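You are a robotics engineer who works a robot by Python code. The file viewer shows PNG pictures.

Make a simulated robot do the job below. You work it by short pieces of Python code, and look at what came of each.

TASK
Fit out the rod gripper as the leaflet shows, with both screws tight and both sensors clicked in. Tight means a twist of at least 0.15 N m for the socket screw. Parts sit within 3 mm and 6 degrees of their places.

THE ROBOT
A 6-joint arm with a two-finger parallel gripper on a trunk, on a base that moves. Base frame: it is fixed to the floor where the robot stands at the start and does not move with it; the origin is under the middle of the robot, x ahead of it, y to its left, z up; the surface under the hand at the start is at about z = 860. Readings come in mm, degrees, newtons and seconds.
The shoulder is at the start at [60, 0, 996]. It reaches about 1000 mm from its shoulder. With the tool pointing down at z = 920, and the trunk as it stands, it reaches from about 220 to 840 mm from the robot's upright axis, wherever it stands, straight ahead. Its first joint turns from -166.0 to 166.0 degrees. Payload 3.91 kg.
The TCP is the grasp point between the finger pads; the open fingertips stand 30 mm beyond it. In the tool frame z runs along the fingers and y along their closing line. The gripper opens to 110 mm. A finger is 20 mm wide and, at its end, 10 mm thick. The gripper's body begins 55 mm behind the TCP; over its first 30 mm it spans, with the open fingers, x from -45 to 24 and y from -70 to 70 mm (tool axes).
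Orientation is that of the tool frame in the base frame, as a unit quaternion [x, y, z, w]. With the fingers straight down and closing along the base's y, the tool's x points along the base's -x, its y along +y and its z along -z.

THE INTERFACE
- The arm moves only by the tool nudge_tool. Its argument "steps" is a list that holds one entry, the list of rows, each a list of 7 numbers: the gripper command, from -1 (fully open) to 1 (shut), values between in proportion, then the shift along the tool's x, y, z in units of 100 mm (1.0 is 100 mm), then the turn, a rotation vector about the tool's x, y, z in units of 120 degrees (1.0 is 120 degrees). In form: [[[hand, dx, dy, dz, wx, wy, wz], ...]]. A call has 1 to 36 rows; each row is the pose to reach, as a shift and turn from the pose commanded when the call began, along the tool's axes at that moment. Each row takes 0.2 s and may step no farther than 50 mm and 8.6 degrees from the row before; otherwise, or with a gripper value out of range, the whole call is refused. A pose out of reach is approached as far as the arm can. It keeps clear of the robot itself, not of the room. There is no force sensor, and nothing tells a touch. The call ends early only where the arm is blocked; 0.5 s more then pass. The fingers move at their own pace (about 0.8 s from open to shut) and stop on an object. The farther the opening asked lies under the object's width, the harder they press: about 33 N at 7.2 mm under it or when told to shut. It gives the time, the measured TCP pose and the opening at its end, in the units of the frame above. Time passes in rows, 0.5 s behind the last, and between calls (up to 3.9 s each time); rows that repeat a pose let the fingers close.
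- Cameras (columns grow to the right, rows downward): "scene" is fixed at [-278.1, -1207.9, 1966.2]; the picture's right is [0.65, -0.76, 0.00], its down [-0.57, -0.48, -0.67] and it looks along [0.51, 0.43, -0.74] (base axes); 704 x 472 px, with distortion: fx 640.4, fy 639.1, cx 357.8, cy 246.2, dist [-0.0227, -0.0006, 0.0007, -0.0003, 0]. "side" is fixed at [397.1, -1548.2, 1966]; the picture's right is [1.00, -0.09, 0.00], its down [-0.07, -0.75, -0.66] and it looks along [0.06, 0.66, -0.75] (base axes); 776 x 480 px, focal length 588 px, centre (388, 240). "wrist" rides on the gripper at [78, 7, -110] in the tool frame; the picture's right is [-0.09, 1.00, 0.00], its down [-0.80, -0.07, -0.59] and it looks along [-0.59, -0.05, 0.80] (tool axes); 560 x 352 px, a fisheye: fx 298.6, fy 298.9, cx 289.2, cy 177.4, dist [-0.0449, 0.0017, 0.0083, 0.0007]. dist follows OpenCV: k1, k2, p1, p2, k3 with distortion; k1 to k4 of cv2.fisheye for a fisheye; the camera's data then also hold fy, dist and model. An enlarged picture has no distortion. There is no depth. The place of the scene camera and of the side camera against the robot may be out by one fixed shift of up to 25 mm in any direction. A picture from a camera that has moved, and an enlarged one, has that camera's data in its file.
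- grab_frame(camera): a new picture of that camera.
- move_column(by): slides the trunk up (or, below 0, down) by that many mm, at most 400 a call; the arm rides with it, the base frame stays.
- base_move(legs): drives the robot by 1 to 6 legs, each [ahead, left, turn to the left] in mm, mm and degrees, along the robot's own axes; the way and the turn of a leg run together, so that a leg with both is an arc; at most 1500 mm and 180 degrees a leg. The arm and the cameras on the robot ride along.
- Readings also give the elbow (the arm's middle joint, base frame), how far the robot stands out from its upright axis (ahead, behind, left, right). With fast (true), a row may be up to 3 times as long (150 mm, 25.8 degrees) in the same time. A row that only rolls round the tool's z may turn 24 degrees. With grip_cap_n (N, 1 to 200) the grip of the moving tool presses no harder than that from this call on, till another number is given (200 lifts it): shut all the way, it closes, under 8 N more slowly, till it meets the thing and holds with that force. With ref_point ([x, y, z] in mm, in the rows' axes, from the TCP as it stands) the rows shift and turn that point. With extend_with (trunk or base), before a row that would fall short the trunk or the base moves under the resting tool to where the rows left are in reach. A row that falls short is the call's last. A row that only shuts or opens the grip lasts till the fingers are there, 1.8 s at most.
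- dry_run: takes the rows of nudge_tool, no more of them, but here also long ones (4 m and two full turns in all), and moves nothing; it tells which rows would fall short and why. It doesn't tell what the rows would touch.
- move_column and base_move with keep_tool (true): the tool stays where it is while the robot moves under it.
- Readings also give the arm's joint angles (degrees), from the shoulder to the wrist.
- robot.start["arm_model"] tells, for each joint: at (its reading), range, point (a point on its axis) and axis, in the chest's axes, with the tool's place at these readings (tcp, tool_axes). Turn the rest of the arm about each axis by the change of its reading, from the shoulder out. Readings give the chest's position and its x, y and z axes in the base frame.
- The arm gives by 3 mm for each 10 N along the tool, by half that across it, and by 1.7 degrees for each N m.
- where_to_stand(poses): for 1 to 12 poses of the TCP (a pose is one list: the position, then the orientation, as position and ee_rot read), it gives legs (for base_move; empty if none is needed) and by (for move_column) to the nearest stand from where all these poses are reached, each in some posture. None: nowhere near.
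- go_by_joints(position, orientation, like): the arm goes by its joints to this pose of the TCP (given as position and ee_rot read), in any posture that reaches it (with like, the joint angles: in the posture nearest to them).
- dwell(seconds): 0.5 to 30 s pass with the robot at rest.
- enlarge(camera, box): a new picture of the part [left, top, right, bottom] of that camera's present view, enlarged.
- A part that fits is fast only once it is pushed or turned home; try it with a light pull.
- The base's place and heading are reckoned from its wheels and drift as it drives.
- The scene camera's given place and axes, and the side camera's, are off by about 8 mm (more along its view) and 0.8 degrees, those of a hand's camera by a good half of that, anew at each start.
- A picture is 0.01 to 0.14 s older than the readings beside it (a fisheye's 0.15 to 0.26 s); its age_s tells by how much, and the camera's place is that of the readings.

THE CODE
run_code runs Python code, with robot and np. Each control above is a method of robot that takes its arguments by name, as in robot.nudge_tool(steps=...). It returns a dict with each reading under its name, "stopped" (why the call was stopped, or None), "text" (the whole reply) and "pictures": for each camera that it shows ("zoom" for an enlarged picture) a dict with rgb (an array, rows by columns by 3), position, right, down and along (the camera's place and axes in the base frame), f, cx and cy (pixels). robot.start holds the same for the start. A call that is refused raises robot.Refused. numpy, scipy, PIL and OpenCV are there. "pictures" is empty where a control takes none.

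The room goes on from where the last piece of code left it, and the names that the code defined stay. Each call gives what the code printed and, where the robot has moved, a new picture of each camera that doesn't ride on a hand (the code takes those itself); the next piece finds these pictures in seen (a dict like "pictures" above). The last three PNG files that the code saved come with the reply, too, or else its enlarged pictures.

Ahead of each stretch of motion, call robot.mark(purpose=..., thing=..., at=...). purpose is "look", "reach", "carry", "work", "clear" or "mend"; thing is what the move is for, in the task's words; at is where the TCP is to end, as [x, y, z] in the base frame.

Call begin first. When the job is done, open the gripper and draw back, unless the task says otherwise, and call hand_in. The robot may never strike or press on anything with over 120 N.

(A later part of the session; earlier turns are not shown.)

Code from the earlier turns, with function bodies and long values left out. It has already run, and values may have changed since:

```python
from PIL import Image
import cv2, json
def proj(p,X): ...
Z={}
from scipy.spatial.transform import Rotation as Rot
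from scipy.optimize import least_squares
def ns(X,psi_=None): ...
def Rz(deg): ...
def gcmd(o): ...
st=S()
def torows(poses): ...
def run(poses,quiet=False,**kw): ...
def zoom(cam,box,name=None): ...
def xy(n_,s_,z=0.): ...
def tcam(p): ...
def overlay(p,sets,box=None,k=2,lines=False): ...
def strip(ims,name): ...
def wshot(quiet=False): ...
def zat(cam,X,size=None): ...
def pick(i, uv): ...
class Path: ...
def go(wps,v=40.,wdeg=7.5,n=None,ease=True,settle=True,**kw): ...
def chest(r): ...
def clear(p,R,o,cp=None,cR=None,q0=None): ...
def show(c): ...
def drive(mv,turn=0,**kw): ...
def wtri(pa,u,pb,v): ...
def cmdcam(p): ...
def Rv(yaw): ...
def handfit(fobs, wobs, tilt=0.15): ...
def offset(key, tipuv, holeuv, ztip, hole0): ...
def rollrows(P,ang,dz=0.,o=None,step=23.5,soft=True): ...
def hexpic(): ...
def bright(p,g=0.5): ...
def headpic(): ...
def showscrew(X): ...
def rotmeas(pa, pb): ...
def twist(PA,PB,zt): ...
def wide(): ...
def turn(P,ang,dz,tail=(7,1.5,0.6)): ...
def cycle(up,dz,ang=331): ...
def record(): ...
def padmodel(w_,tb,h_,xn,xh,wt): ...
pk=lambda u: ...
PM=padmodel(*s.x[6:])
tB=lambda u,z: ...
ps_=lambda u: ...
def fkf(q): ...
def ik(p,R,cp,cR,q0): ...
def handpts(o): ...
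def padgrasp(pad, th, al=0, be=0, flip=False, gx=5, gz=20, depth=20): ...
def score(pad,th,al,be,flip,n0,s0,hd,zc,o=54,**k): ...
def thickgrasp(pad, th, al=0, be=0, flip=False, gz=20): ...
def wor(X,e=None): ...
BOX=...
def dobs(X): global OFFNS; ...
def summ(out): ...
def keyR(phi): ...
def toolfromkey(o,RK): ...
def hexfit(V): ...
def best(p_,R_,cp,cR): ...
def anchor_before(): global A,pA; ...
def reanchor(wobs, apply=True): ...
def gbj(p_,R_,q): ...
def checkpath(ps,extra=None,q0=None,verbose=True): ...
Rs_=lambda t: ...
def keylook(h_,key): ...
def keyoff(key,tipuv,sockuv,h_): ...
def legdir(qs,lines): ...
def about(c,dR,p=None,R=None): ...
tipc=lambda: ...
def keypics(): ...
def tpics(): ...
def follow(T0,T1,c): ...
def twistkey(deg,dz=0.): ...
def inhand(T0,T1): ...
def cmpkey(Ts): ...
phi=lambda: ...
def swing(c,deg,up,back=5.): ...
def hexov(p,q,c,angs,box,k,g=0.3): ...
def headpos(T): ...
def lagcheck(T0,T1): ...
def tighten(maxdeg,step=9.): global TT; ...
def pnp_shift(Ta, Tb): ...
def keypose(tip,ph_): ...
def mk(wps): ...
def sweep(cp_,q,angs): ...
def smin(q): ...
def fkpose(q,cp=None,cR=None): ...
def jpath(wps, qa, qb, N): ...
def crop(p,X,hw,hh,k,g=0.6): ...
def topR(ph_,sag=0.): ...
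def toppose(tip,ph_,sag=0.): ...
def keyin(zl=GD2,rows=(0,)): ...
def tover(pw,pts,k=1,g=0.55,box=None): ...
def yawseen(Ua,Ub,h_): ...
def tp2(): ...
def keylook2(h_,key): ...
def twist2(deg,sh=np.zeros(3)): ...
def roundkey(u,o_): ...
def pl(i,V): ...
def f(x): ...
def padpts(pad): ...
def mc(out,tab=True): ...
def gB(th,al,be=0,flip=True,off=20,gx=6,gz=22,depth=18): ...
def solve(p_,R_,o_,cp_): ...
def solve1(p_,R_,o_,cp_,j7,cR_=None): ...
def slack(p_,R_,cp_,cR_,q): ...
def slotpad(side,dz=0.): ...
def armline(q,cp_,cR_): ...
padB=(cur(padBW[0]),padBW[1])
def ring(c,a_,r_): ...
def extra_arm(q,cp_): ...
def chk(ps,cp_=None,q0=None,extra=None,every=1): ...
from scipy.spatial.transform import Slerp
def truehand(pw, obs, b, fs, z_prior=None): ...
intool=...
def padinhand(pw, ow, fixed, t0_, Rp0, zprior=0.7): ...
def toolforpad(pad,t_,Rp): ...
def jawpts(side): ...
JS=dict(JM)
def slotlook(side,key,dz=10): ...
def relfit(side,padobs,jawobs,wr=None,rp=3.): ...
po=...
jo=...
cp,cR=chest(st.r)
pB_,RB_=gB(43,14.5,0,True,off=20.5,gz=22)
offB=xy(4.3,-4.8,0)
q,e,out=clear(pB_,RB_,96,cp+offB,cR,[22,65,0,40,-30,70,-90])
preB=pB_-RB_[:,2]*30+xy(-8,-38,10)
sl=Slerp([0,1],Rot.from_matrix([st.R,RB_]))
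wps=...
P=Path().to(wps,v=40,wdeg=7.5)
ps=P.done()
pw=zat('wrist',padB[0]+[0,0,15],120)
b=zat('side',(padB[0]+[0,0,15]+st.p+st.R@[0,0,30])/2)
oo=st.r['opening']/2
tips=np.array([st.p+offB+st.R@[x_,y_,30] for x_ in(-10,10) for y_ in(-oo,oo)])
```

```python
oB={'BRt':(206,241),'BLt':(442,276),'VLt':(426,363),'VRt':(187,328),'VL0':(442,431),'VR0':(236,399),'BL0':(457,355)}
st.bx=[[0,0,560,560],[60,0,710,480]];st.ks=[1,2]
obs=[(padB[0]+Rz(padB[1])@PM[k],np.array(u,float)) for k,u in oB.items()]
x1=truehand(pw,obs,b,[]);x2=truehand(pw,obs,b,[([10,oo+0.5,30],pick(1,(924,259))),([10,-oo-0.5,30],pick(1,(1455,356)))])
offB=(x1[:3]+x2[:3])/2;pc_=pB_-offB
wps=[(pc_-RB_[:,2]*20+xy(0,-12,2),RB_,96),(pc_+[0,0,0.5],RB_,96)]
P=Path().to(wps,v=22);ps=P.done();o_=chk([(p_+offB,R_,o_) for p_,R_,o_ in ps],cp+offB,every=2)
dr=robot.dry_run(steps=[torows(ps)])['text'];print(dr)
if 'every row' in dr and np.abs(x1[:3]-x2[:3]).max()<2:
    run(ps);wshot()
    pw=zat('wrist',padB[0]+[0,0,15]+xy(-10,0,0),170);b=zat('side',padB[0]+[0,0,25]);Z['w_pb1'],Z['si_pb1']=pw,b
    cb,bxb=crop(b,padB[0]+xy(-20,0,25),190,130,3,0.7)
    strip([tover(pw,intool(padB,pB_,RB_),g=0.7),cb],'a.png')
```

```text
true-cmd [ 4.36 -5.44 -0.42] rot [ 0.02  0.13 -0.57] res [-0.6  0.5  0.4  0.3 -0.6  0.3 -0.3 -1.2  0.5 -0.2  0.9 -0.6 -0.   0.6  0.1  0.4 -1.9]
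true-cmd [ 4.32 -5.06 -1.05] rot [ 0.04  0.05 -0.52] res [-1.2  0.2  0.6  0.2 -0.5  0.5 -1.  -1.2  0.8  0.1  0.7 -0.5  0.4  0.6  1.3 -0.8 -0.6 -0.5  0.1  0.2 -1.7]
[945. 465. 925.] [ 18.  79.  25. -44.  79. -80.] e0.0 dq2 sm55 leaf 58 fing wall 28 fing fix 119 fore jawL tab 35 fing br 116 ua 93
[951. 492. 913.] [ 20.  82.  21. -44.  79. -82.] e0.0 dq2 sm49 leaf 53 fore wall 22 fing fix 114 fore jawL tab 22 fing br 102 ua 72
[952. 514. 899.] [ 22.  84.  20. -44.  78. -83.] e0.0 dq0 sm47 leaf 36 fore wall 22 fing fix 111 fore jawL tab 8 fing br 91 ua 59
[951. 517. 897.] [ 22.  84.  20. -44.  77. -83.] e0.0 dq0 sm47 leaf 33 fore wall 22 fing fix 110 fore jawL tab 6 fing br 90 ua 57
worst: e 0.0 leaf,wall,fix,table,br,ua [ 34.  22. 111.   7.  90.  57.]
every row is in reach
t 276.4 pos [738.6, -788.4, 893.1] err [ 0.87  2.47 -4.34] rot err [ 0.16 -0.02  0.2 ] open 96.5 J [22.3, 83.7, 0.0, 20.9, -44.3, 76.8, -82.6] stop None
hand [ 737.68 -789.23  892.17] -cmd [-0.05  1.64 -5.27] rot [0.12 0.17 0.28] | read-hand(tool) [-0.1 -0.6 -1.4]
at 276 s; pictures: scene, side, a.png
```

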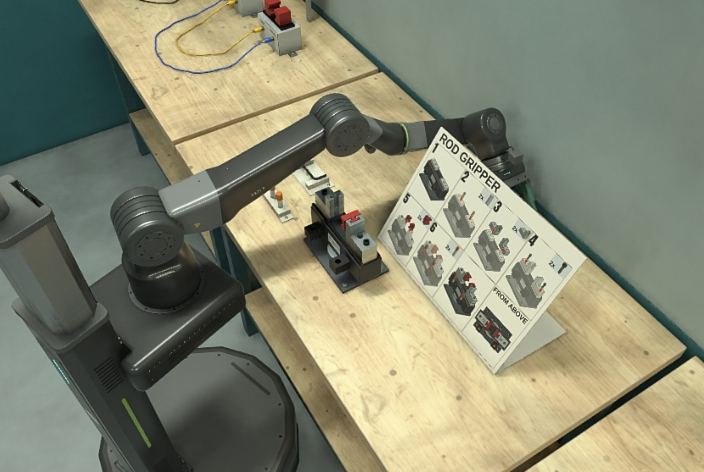

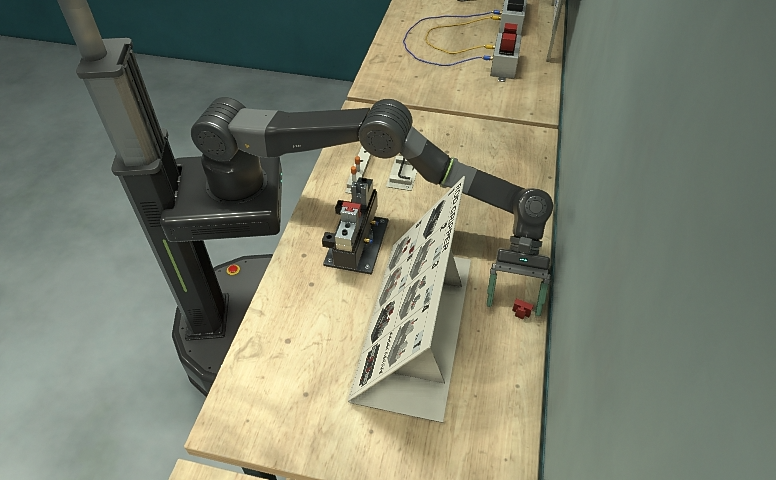

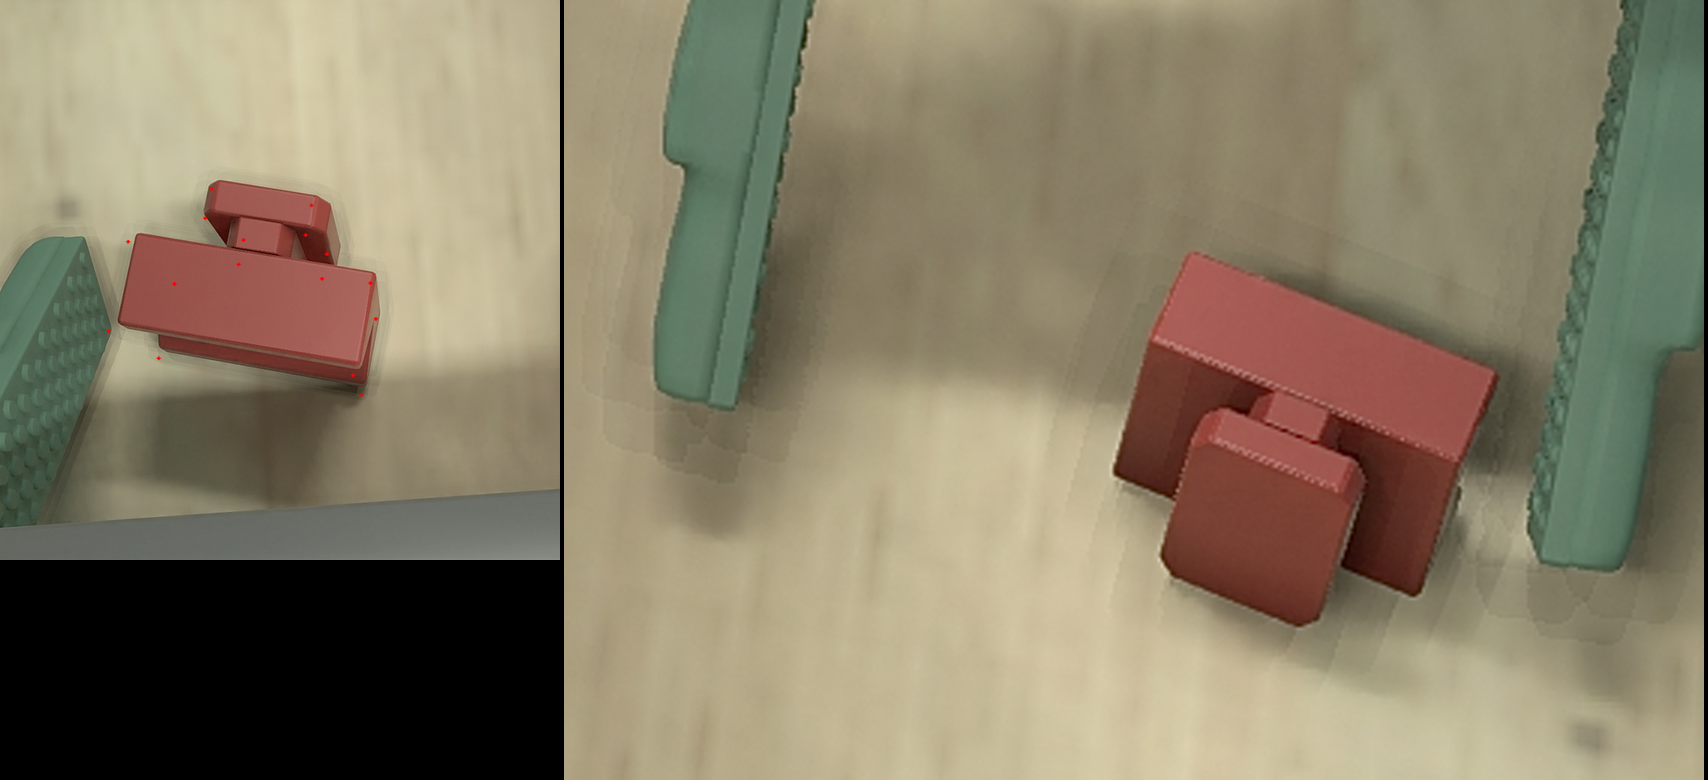

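```python
oB={'BRt':(136,234),'BLt':(377,271),'VLt':(361,363),'VRt':(118,321),'VR0':(159,348),'VL0':(366,385)}
st.bx=[[0,0,560,560],bxb];st.ks=[1,3]
obs=[(padB[0]+Rz(padB[1])@PM[k],np.array(u,float)) for k,u in oB.items()]
x2=truehand(pw,obs,b,[([10,oo+0.5,30],pick(1,(735,409))),([10,-oo-0.5,30],pick(1,(1541,564)))])
pt_=st.p+x2[:3];print('tip low corner above table',(pt_+st.h[1]@[-10,0,30])[2]-padB[0][2], 'true-planned',ns(pt_-pB_).round(1))
yb=st.R[:,1]*np.sign(-ns(st.R[:,1])[0]);corr=(pB_-pt_);corr-=yb*(corr@yb);corr[2]=max(corr[2],0)
print(ns(corr))
p1=st.p.copy();P=Path()
for i,o_ in enumerate(np.linspace(96,45,9)[1:]):
    u=(i+1)/8;P.row(p1+corr*min(1,3*u)+yb*10*u**1.5,o=o_)
P.row().row();ps=P.done();chk([(p_+offB,R_,o_) for p_,R_,o_ in ps],cp+offB,every=0)
run(ps);wshot()
pw=zoom('wrist',[225,50,395,220]);Xp=st.p+offB+st.R@[0,0,22];b=zat('side',Xp);cb,bxb=crop(b,Xp,130,130,3,0.7);strip([bright(pw,0.7),cb],'a.png')
```

```text
true-cmd [ 5.67 -7.03 -0.79] rot [ 0.22  0.12 -0.47] res [-0.7 -2.8  0.5  1.  -0.4  0.5 -1.8 -0.6  4.9  0.9  0.7  0.   1.9 -3.3 -0.1 -3.4  0.7  0.4 -1.6]
tip low corner above table 6.837948732772247 true-planned [ 1.3 -1.8  0.4]
[-0.01  1.78  0.  ]
worst: e 0.0 leaf,wall,fix,table,br,ua [ 33.  25. 105.   7.  90.  58.]
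t 279.0 pos [728.4, -787.2, 896.1] err [ 0.72  2.21 -1.34] rot err [0.2  0.28 0.08] open 45.6 J [22.5, 81.5, 0.0, 25.7, -44.7, 74.9, -81.1] stop None
hand [ 727.51 -787.61  892.22] -cmd [-0.17  1.8  -5.21] rot [0.26 0.37 0.33] | read-hand(tool) [ 2.2 -0.7 -3.3]
at 279 s; pictures: scene, side, a.png
```

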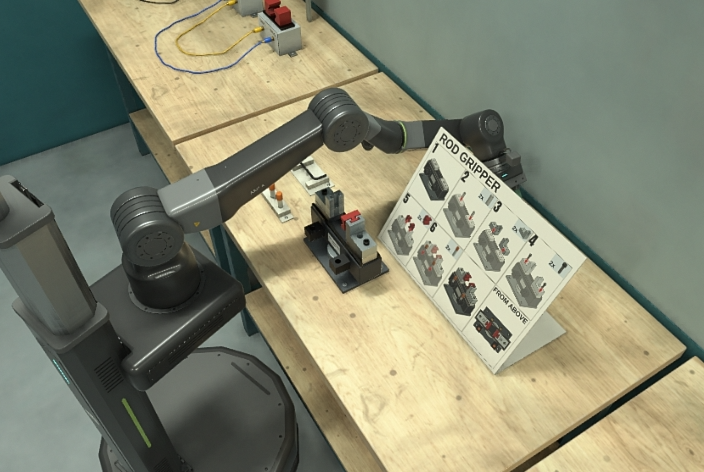

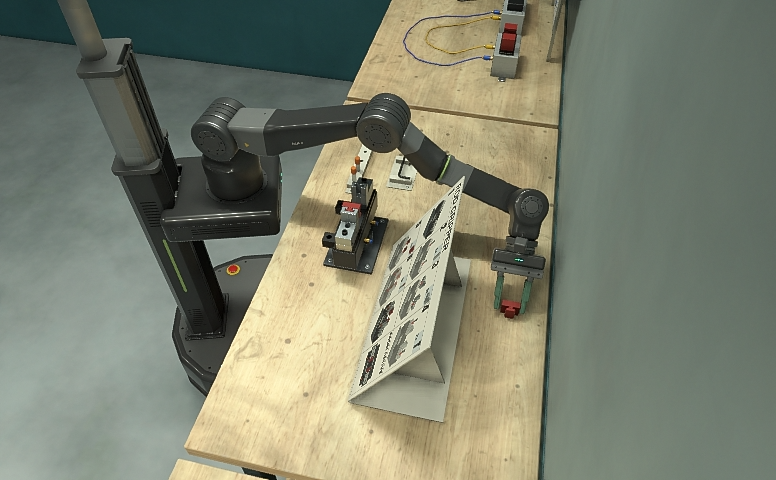

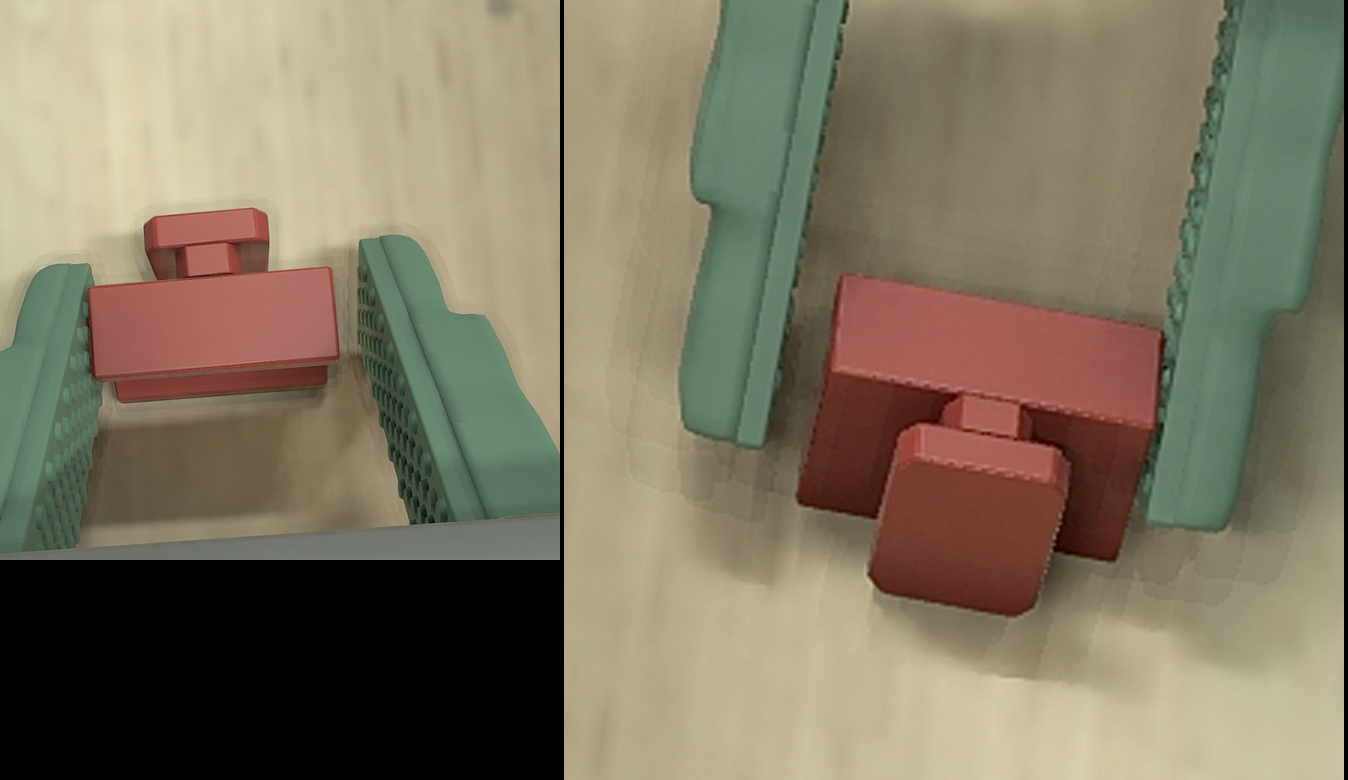

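```python
ow={k:np.array(u,float) for k,u in {'BRt':(89,288),'BLt':(332,267),'VLt':(339.5,357),'VRt':(96,378),'VR0':(118,403),'VL0':(327,384)}.items()}
osd={k:(np.array(u)-[564,0])/3+bxb[:2] for k,u in {'VLt':(841,273),'VRt':(1163,329),'BRt':(1155,429),'BLt':(831,369),'BL0':(798,503),'BR0':(1114,562),'TbL0':(884,596),'TbR0':(1017,617)}.items()}
p_n,R_n=padgrasp((np.zeros(3),0),43,0,0,True,6,22.4,18)
tB,RpB=padinhand(pw,ow,[(b,osd)],R_n.T@(-p_n),R_n.T,zprior=4)
print('tool point (0,0,18) in pad frame',(RpB.T@([0,0,18]-tB)).round(1),'tip corners',(RpB.T@([10,0,30]-tB)).round(1),(RpB.T@([-10,0,30]-tB)).round(1))
```

```text
pad in tool [-9.55 -2.6  41.38] prior [-10.89  -0.    38.47] rot [ 0.67  0.34 -0.19] rms 0.92
tool point (0,0,18) in pad frame [ 8.8  2.4 23.7] tip corners [-6.6  2.5 21.6] [8.1 2.5 8.1]
at 279 s; pictures: none, as the robot has not moved
```

```python
robot.mark(purpose='carry',thing='far V pad to the left jaw',at=[float(v) for v in padgrasp(slotpad('L'),43,0,0,True,8.8,23.7,18)[0]])
pg_=st.p.copy();Path().row(o=0).to([(pg_+[0,0,12]-RB_[:,2]*12,RB_,0)],v=12).run();wshot()
pw=zoom('wrist',[235,80,385,230]);Xp=st.p+offB+st.R@[0,0,25];b=zat('side',Xp);Z['w_pb2'],Z['si_pb2']=pw,b
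cb,bxb=crop(b,Xp,110,110,4,0.7)
strip([cv2.resize(bright(pw,0.7)[90:400,80:480],None,fx=2,fy=2,interpolation=cv2.INTER_CUBIC),cb],'a.png')
```

```text
t 281.1 pos [731.4, -780.6, 916.8] err [ 1.14  1.04 -1.41] rot err [0.21 0.34 0.23] open 39.1 J [21.9, 79.7, 0.0, 26.3, -44.5, 76.2, -81.5] stop None
hand [ 729.24 -781.23  914.05] -cmd [-1.03  0.41 -4.16] rot [0.16 0.36 0.28] | read-hand(tool) [ 0.9 -1.8 -2.9]
at 281 s; pictures: scene, side, a.png
```

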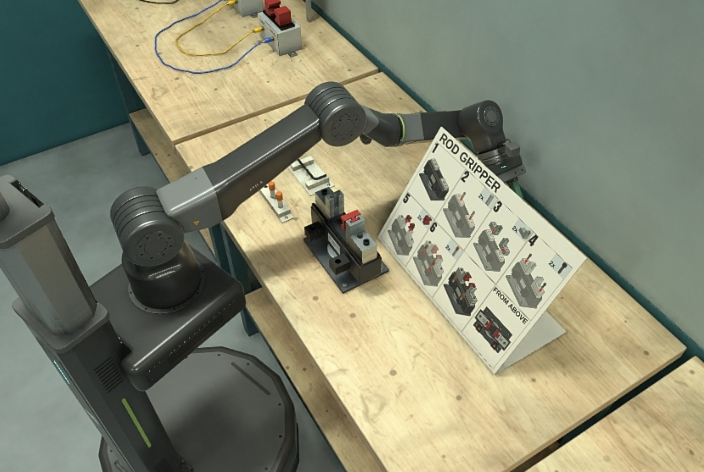

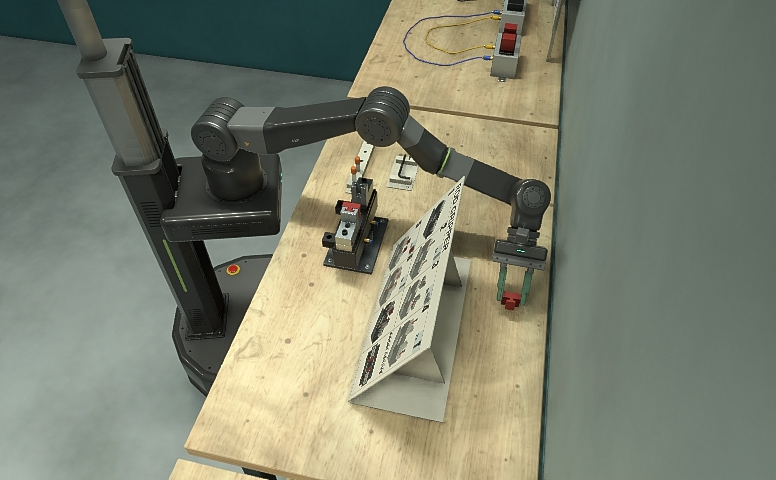

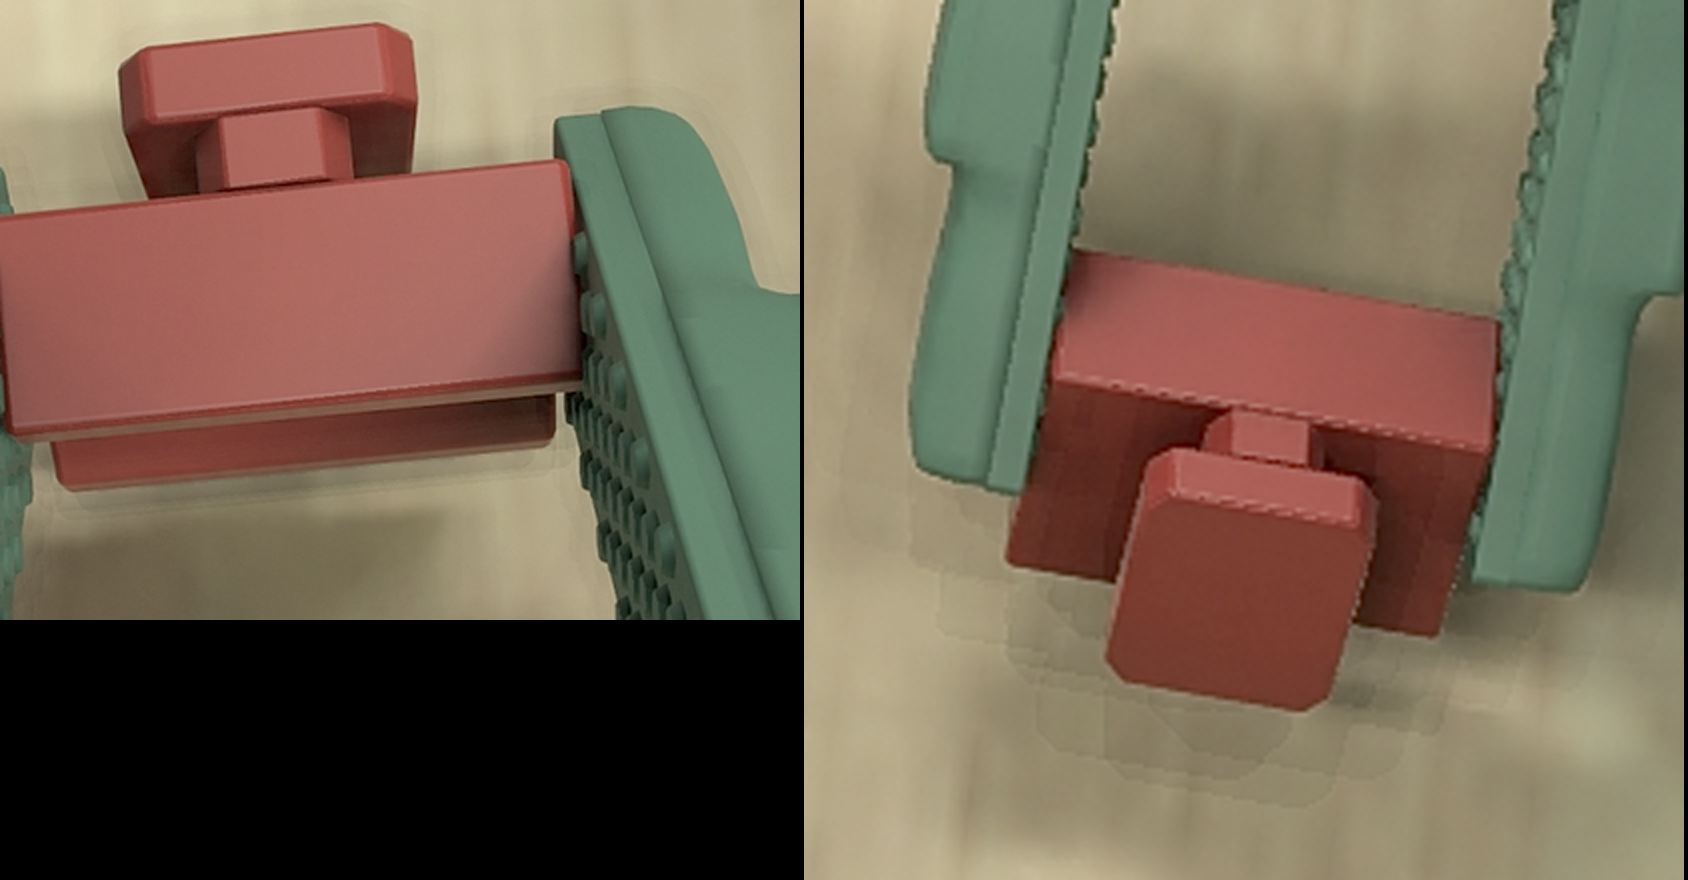

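```python
ow={k:np.array(u)/2+[80,90] for k,u in {'BRt':(-3,217),'BLt':(568,158),'VLt':(584,375),'VRt':(13,433),'VR0':(67,490),'VL0':(550,445),'TbRt':(140,47),'TbLt':(384,22)}.items()}
osd={k:(np.array(u)-[804,0])/4+bxb[:2] for k,u in {'VLt':(1074,249),'VRt':(1500,321),'BRt':(1490,452),'BLt':(1055,378),'BL0':(1006,562),'BR0':(1437,638),'TbL0':(1125,682),'TbR0':(1305,712)}.items()}
tB,RpB=padinhand(pw,ow,[(b,osd)],tB*[1,0,1],RpB,zprior=2)
HELD=tB+np.array(list(PM.values()))@RpB.T
BOX['padR']=[(541,583),(437,455),(985,1016)]
pI,RI=toolforpad(slotpad('L',30+14),tB,RpB);offI=xy(2.5,-4,0)
cp,cR=chest(st.r);pm_=xy(800,275,1040)
qa,_=ik(pm_,Rz(-18)@st.R,cp,cR,st.r['joint angles']);qb,e=ik(pI,RI,cp,cR,[46,30,0,85,37,85,50]);print(qa,qb,e)
Ru=lambda u:fkpose(qa+(qb-qa)*u,cp,cR)[1]
wps=[(xy(915,420,955),st.R,0),(xy(870,325,1005),Rz(-5)@st.R,0),(pm_,Ru(0),0),(xy(720,265,1075),Ru(0.18),0),(xy(650,285,1100),Ru(0.42),0),(xy(595,335,1108),Ru(0.68),0),(xy(560,385,1100),Ru(0.92),0),(pI-offI+[0,0,10],RI,0),(pI-offI,RI,0)]
P=Path().to(wps,v=40,wdeg=7.9);ps=P.done();chk([(p_+offI,R_,40) for p_,R_,_ in ps],cp+offI,extra=HELD);print(len(ps),ns(pI));print(robot.dry_run(steps=[torows(ps)])['text'])
```

```text
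pad in tool [-8.56 -0.05 41.25] prior [-9.55 -0.   41.38] rot [ 0.16 -0.14 -0.58] rms 1.15
[  1.82  57.48   0.    51.07 -34.48  97.78 -51.73] [46.36 27.66  0.   86.62 37.23 88.81 54.05] 0.0005309595894019691
[937. 495. 924.] [ 21.  78.  28. -45.  77. -80.] e0.0 dq2 sm59 leaf 59 fore wall 38 body fix 113 fore jawL tab 26 held br 109 ua 93
[931. 465. 935.] [ 18.  76.  32. -44.  77. -78.] e0.0 dq3 sm64 leaf 72 body wall 44 body fix 122 fore jawL tab 37 held br 125 ua 111
[922. 430. 949.] [ 16.  73.  36. -44.  78. -75.] e0.0 dq3 sm69 leaf 75 fing wall 54 body fix 136 fore jawL tab 51 held br 145 ua 131
[910. 396. 964.] [ 13.  70.  39. -43.  81. -72.] e0.0 dq2 sm73 leaf 84 cam wall 64 body fix 155 fore jawL tab 67 held br 167 ua 150
[896. 363. 981.] [ 10.  68.  41. -42.  84. -69.] e0.0 dq2 sm77 leaf 75 cam wall 76 body fix 175 fore jawL tab 84 held br 188 ua 167
[879. 333. 998.] [  8.  65.  43. -41.  86. -66.] e0.0 dq2 sm81 leaf 81 cam wall 90 body fix 197 fore jawL tab 101 held br 210 ua 183
[ 859.  305. 1014.] [  5.  63.  45. -39.  91. -62.] e0.0 dq4 sm84 leaf 100 cam wall 105 body fix 217 fore jawL tab 117 held br 230 ua 196
[ 827.  282. 1029.] [  3.  60.  48. -37.  95. -56.] e0.0 dq5 sm91 leaf 105 held wall 127 fore fix 215 fing body tab 132 held br 250 ua 212
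[ 798.  270. 1042.] [  2.  57.  52. -34.  98. -50.] e0.0 dq5 sm97 leaf 104 held wall 144 fore fix 192 fing body tab 144 held br 266 ua 224
[ 774.  263. 1053.] [  2.  54.  54. -29. 100. -44.] e0.0 dq6 sm102 leaf 103 fing wall 158 fore fix 172 fing jawL tab 154 held br 277 ua 233
[ 752.  260. 1063.] [  2.  51.  56. -25. 101. -37.] e0.0 dq6 sm107 leaf 101 fing wall 172 fore fix 156 fing jawL tab 162 held br 287 ua 242
[ 732.  259. 1071.] [  2.  48.  59. -21. 101. -31.] e0.0 dq6 sm111 leaf 102 fing wall 186 fore fix 144 fing jawL tab 169 held br 296 ua 249
[ 715.  263. 1078.] [  4.  46.  61. -17. 102. -25.] e0.0 dq5 sm115 leaf 104 fing wall 197 fore fix 132 held jawL tab 175 held br 302 ua 254
[ 700.  267. 1084.] [  5.  44.  62. -13. 103. -19.] e0.0 dq5 sm118 leaf 107 body wall 207 fore fix 121 held jawL tab 180 held br 307 ua 258
[ 686.  271. 1090.] [  6.  42.  63. -10. 103. -13.] e0.0 dq5 sm121 leaf 103 body wall 218 fore fix 112 held jawL tab 185 held br 312 ua 262
[ 673.  275. 1095.] [  8.  40.  65.  -6. 103.  -7.] e0.0 dq5 sm123 leaf 101 body wall 229 fore fix 104 held jawL tab 189 held br 317 ua 265
[ 661.  278. 1098.] [  9.  37.  67.  -2. 102.  -2.] e0.0 dq5 sm126 leaf 104 body wall 243 fore fix 97 held jawL tab 193 held br 323 ua 267
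[ 649.  282. 1101.] [ 11.  36.  68.   1. 101.   4.] e0.0 dq5 sm128 leaf 112 body wall 257 fore fix 90 held jawL tab 195 held br 329 ua 268
[ 637.  289. 1103.] [ 13.  34.  70.   4. 101.   9.] e0.0 dq5 sm131 leaf 121 body wall 269 fore fix 84 fing postL tab 197 held br 333 ua 269
[ 627.  297. 1105.] [ 16.  33.  71.   7. 101.  14.] e0.0 dq4 sm133 leaf 121 body wall 283 fore fix 74 held postL tab 199 held br 337 ua 269
[ 618.  307. 1106.] [ 19.  31.  73.  10. 100.  18.] e0.0 dq4 sm135 leaf 124 body wall 294 fore fix 65 held postL tab 201 held br 342 ua 270
[ 609.  317. 1107.] [21. 30. 74. 13. 99. 23.] e0.0 dq4 sm136 leaf 129 body wall 306 fore fix 59 held postL tab 202 held br 346 ua 271
[ 601.  327. 1108.] [24. 29. 76. 16. 98. 27.] e0.0 dq4 sm138 leaf 131 body wall 318 fore fix 54 held postL tab 203 held br 352 ua 271
[ 593.  336. 1108.] [27. 28. 77. 19. 97. 31.] e0.0 dq4 sm139 leaf 133 body wall 327 fore fix 51 held postL tab 203 held br 355 ua 271
[ 585.  346. 1107.] [30. 27. 78. 22. 97. 35.] e0.0 dq4 sm141 leaf 139 body wall 336 fore fix 50 held postL tab 203 held br 358 ua 271
[ 578.  355. 1106.] [33. 27. 79. 25. 96. 39.] e0.0 dq3 sm143 leaf 137 body wall 347 fore fix 48 held postL tab 203 held br 361 ua 271
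[ 572.  364. 1104.] [36. 26. 81. 27. 96. 43.] e0.0 dq3 sm144 leaf 138 body wall 358 fore fix 47 held postL tab 202 held br 365 ua 271
[ 566.  374. 1102.] [39. 26. 82. 30. 95. 47.] e0.0 dq3 sm145 leaf 142 body wall 371 fore fix 45 held postL tab 201 held br 368 ua 271
[ 561.  383. 1099.] [42. 25. 83. 33. 93. 50.] e0.0 dq3 sm146 leaf 147 body wall 384 fore fix 43 held postL tab 199 held br 371 ua 271
[ 557.  395. 1088.] [46. 26. 85. 35. 92. 53.] e0.0 dq3 sm146 leaf 147 body wall 396 fore fix 33 held postL tab 190 held br 368 ua 271
[ 556.  398. 1077.] [47. 27. 86. 37. 90. 54.] e0.0 dq1 sm146 leaf 144 body wall 402 fore fix 23 held postL tab 179 held br 365 ua 271
[ 556.  398. 1069.] [47. 28. 87. 37. 89. 54.] e0.0 dq0 sm146 leaf 140 body wall 401 fore fix 15 held postL tab 171 held br 361 ua 271
[ 556.  398. 1068.] [47. 28. 87. 37. 89. 54.] e0.0 dq0 sm146 leaf 140 body wall 401 fore fix 14 held postL tab 170 held br 361 ua 271
worst: e 0.0 leaf,wall,fix,table,br,ua [ 59.  39.  14.  27. 109.  93.]
33 [ 555.75  398.27 1067.88]
would fall short: row 31, 32, 33 (row 31: joint 6 at its end (1 is at the shoulder); short by 3.0 mm and 99.0 degrees; another posture of the arm reaches the last pose; with extend_with the robot looks for a place from which the rows are in reach)
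at 281 s; pictures: scene, side
```

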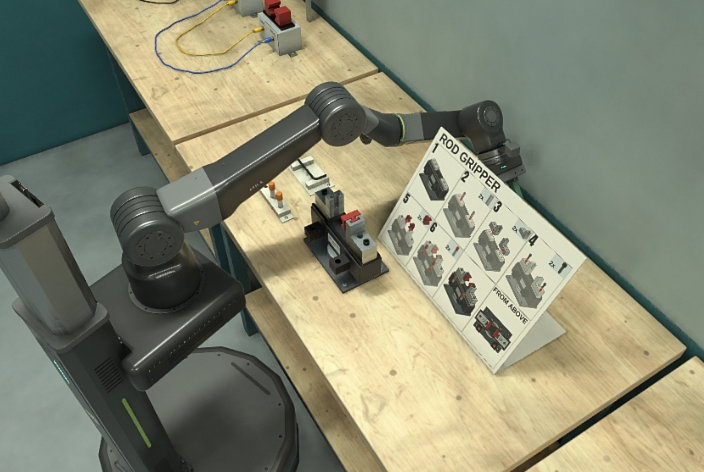

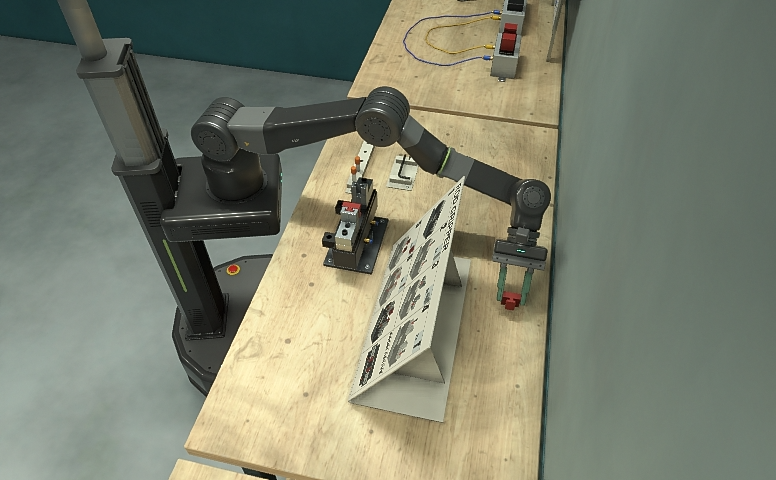

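```python
def torows(poses):
    rows=[];last=np.zeros(3)
    for p_,R_,o_ in poses:
        d=st.R.T@(p_-st.p)/100;w_=Rot.from_matrix(st.R.T@R_).as_rotvec(degrees=True);n_=np.linalg.norm(w_)
        if n_>90:
            w2=w_*(1-360/n_)
            if np.linalg.norm(w2-last)<np.linalg.norm(w_-last):w_=w2
        last=w_;rows.append([gcmd(o_)]+[float(t) for t in d]+[float(t) for t in w_/120])
    return rows
dr=robot.dry_run(steps=[torows(ps)])['text'];print(dr);print(np.round(torows(ps)[-5:],3))
if 'every row' in dr:
    run(ps);wshot();slotlook('L','pb3')
```

```text
every row is in reach
[[ 1.    0.31  3.79 -2.19 -0.93 -0.04  1.06]
 [ 1.    0.32  3.83 -2.03 -0.99 -0.01  1.09]
 [ 1.    0.26  3.84 -1.92 -1.02 -0.    1.1 ]
 [ 1.    0.21  3.84 -1.86 -1.02 -0.    1.1 ]
 [ 1.    0.2   3.84 -1.86 -1.02 -0.    1.1 ]]
t 287.9 pos [400.2, -554.6, 1067.7] err [-0.7  -0.35 -0.18] rot err [ 0.35 -0.12 -0.1 ] open 39.1 J [46.9, 28.1, 0.0, 86.4, 37.2, 89.3, 53.6] stop None
hand [ 401.07 -553.25 1065.26] -cmd [ 0.17  1.   -2.63] rot [ 0.35 -0.08  0.2 ] | read-hand(tool) [ 0.5 -0.4 -2.8]
at 288 s; pictures: scene, side, a.png
```

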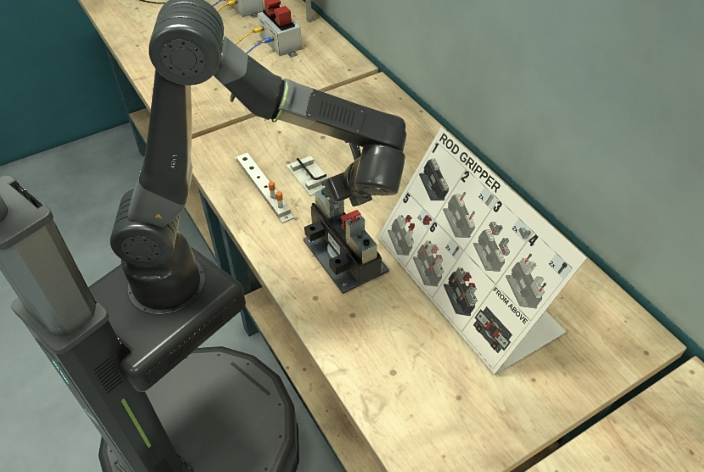

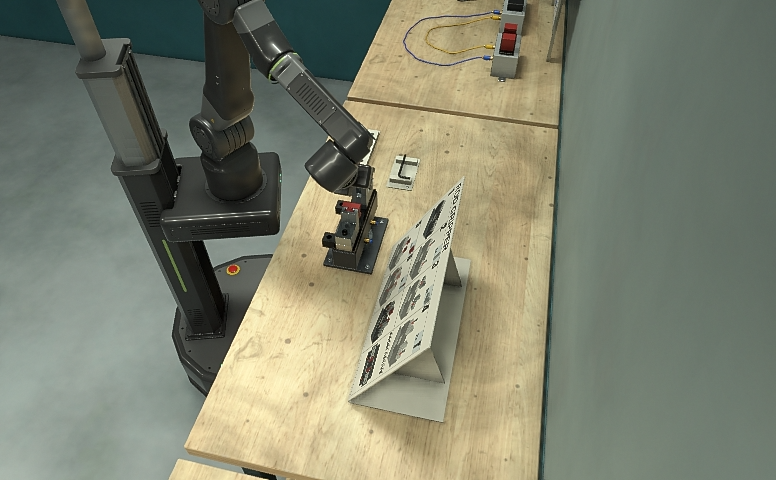

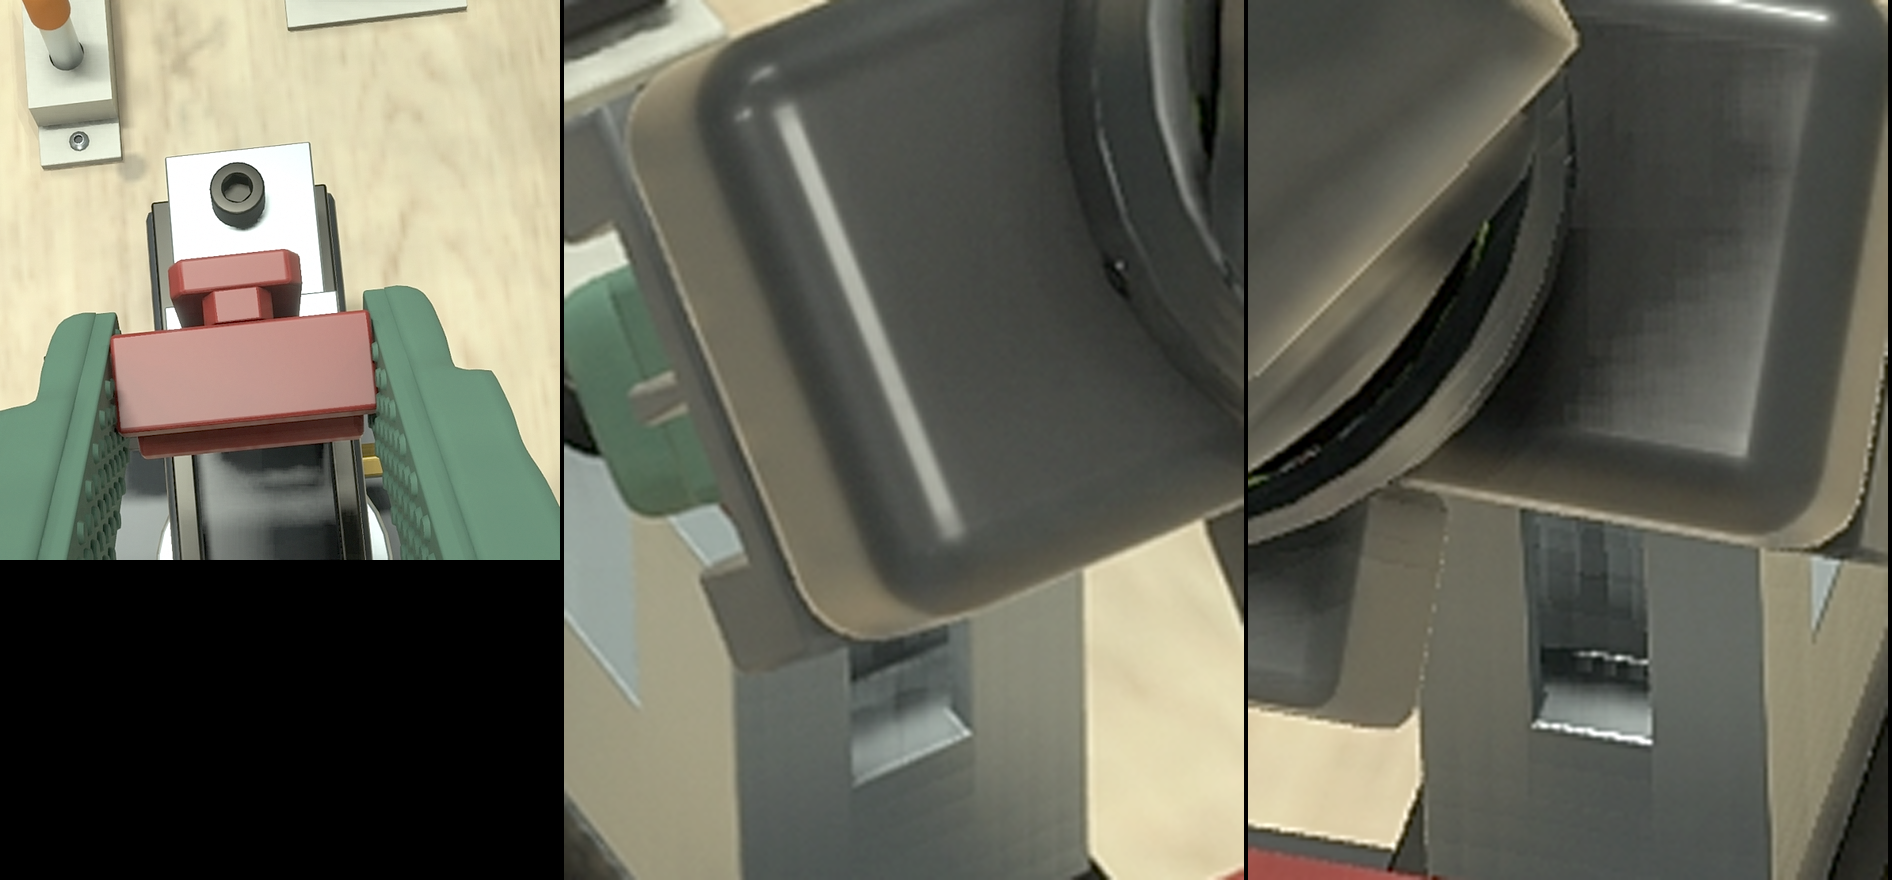

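```python
pw=zoom('wrist',[248,72,348,172]);Z['w_pb3z']=pw
print('camera in pad frame',(RpB.T@(tcam(pw)['position']-tB)).round(1))
im=cv2.resize(np.asarray(pw['rgb']).astype(np.uint8),None,fx=2,fy=2,interpolation=cv2.INTER_CUBIC);Image.fromarray(im).save('a.png')
```

```text
camera in pad frame [ 41.1   1.8 168.6]
at 288 s; pictures: a.png
```

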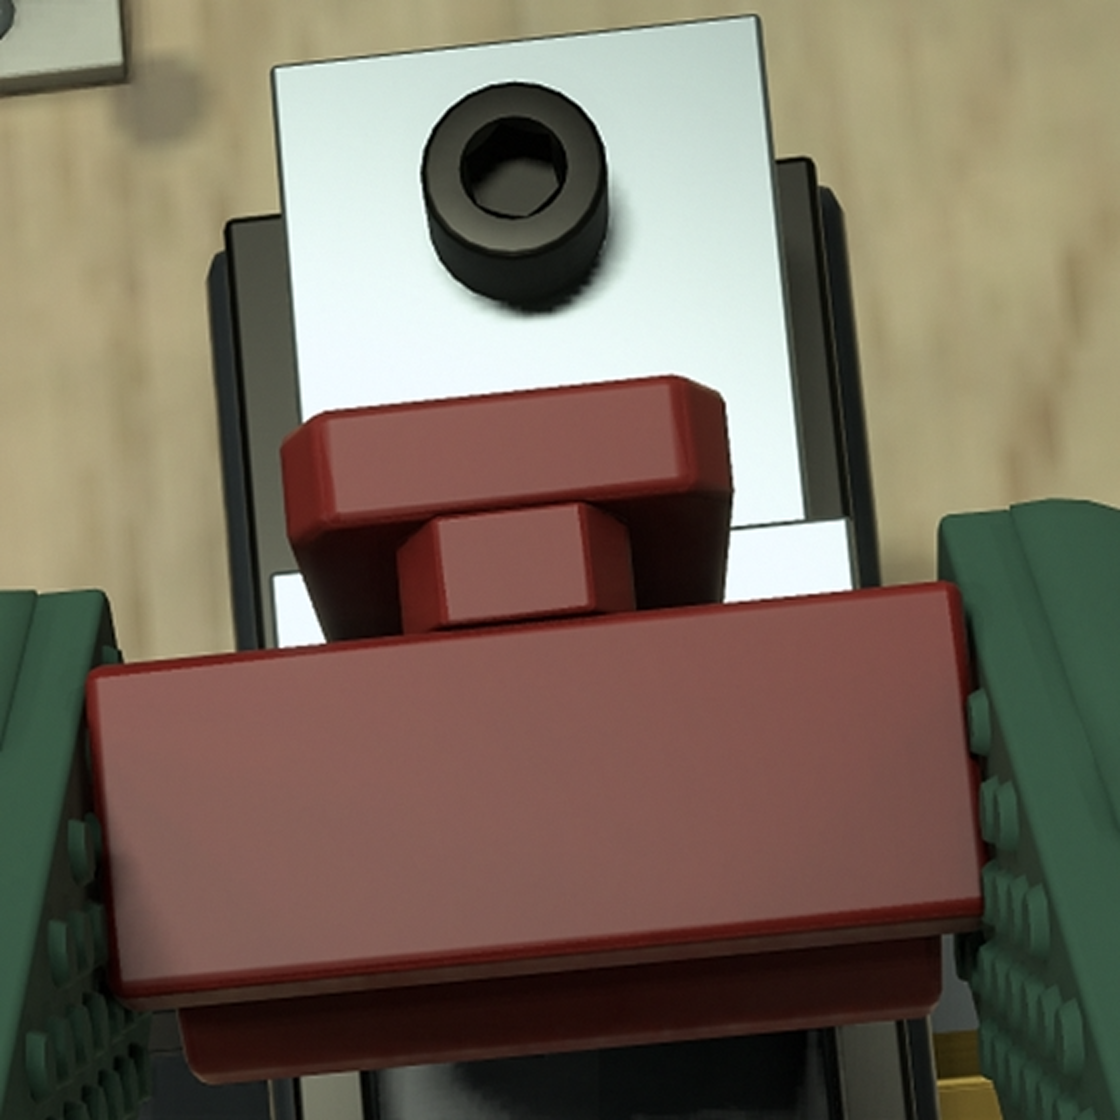

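```python
JS['sc']=(-24.1,0,8.0)
def wristrel(side,pw,ojaw,t_,Rp,zexp=None,zs=1.5,extra=None):
    # jaw pose in the tool frame -> pad relative to home
    tc=tcam(pw);sp=slotpad(side);Rj=Rz(sp[1]-0.3);home=np.array([29.15,0,0.8]);Rh=st.h[1]
    def parts(x):
        Rjt=Rh.T@Rot.from_rotvec(x[3:6],degrees=True).as_matrix()@Rj   # jaw axes in tool
        return t_-Rjt@(home+x[:3]),Rjt
    def f(x):
        o_,Rjt=parts(x);r_=(proj(tc,o_+np.array([JS[k] for k in ojaw])@Rjt.T)-np.array(list(ojaw.values()))).ravel()/1.0
        return np.r_[r_,x[3:5]/0.4,x[5]/1.5,0 if zexp is None else (x[2]-zexp)/zs]
    s=least_squares(f,[0,0,40,0,0,0]);o_,Rjt=parts(s.x);rel=Rot.from_matrix(Rjt.T@Rp).as_rotvec(degrees=True)
    print('pad rel. home',s.x[:3].round(2),'rot',rel.round(2),'hand rot',s.x[3:].round(2),'res',f(s.x).round(1));return s.x[:3],rel,Rjt
ow={k:np.array(u)/2 for k,u in {'BRt':(86,669),'BLt':(960,578),'VLt':(984,905),'VRt':(110,990),'TbRt':(325,411),'TbLt':(678,375),'VR0':(195,1084),'VL0':(936,1008)}.items()}
tB2,RpB2=padinhand(pw,ow,[],tB,RpB,zprior=2)
oj={k:np.array(u)/2 for k,u in {'b':(270,67),'a':(760,14),'sc':(514,168),'ft':(270,573),'et':(851,518)}.items()}
for t_,Rp in((tB,RpB),(tB2,RpB2)):
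    wristrel('L',pw,oj,t_,Rp);d_,rel,Rjt=wristrel('L',pw,oj,t_,Rp,44.5,0.8)
```

```text
pad in tool [-8.22 -0.21 40.59] prior [-8.56 -0.05 41.25] rot [0.22 0.09 0.03] rms 1.44
pad rel. home [-0.15 -2.03 46.17] rot [0.18 0.79 0.16] hand rot [-0.35  0.33  0.34] res [-1.1 -1.4 -2.1 -0.8  4.6  2.2 -0.8  0.5 -0.7 -0.6 -0.9  0.8  0.2  0. ]
pad rel. home [-0.36 -2.02 45.38] rot [0.18 0.93 0.16] hand rot [-0.48  0.37  0.34] res [-1.4 -1.3 -1.7 -0.8  4.6  2.1 -1.4  0.6 -0.1 -0.7 -1.2  0.9  0.2  1.1]
pad rel. home [ 0.06 -2.19 46.88] rot [-0.    0.88  0.29] hand rot [-0.35  0.33  0.34] res [-1.1 -1.4 -2.1 -0.8  4.6  2.2 -0.8  0.5 -0.7 -0.6 -0.9  0.8  0.2  0. ]
pad rel. home [-0.24 -2.19 45.76] rot [0.   1.08 0.29] hand rot [-0.53  0.39  0.33] res [-1.6 -1.3 -1.6 -0.8  4.6  2.1 -1.6  0.6  0.2 -0.7 -1.3  1.   0.2  1.6]
at 288 s; pictures: none, as the robot has not moved
```

```python
tB,RpB=(tB+tB2)/2,RpB2;Rj=Rz(-107.8)
c_=st.p+st.R@tB;dR=Rj@Rot.from_rotvec([-0.1,-0.8,-0.2],degrees=True).as_matrix()@Rj.T
p1,R1=about(c_,dR);p1=p1-Rj@[-0.2,-2.0,45.7-32]
go([(p1+[0,0,5],R1,0),(p1,R1,0)],v=6);wshot()
pw=zoom('wrist',[248,72,348,172]);Z['w_pb4z']=pw
im=cv2.resize(np.asarray(pw['rgb']).astype(np.uint8),None,fx=2,fy=2,interpolation=cv2.INTER_CUBIC);Image.fromarray(im).save('a.png')
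```

```text
t 289.9 pos [402.2, -553.9, 1053.9] err [-0.68  0.67 -0.58] rot err [ 0.33 -0.11  0.19] open 39.1 J [46.5, 29.2, 0.0, 87.2, 36.7, 87.1, 52.8] stop None
hand [ 402.44 -553.84 1051.99] -cmd [-0.45  0.73 -2.5 ] rot [ 0.25 -0.11  0.42] | read-hand(tool) [ 1.2 -0.2 -1.5]
at 290 s; pictures: scene, side, a.png
```

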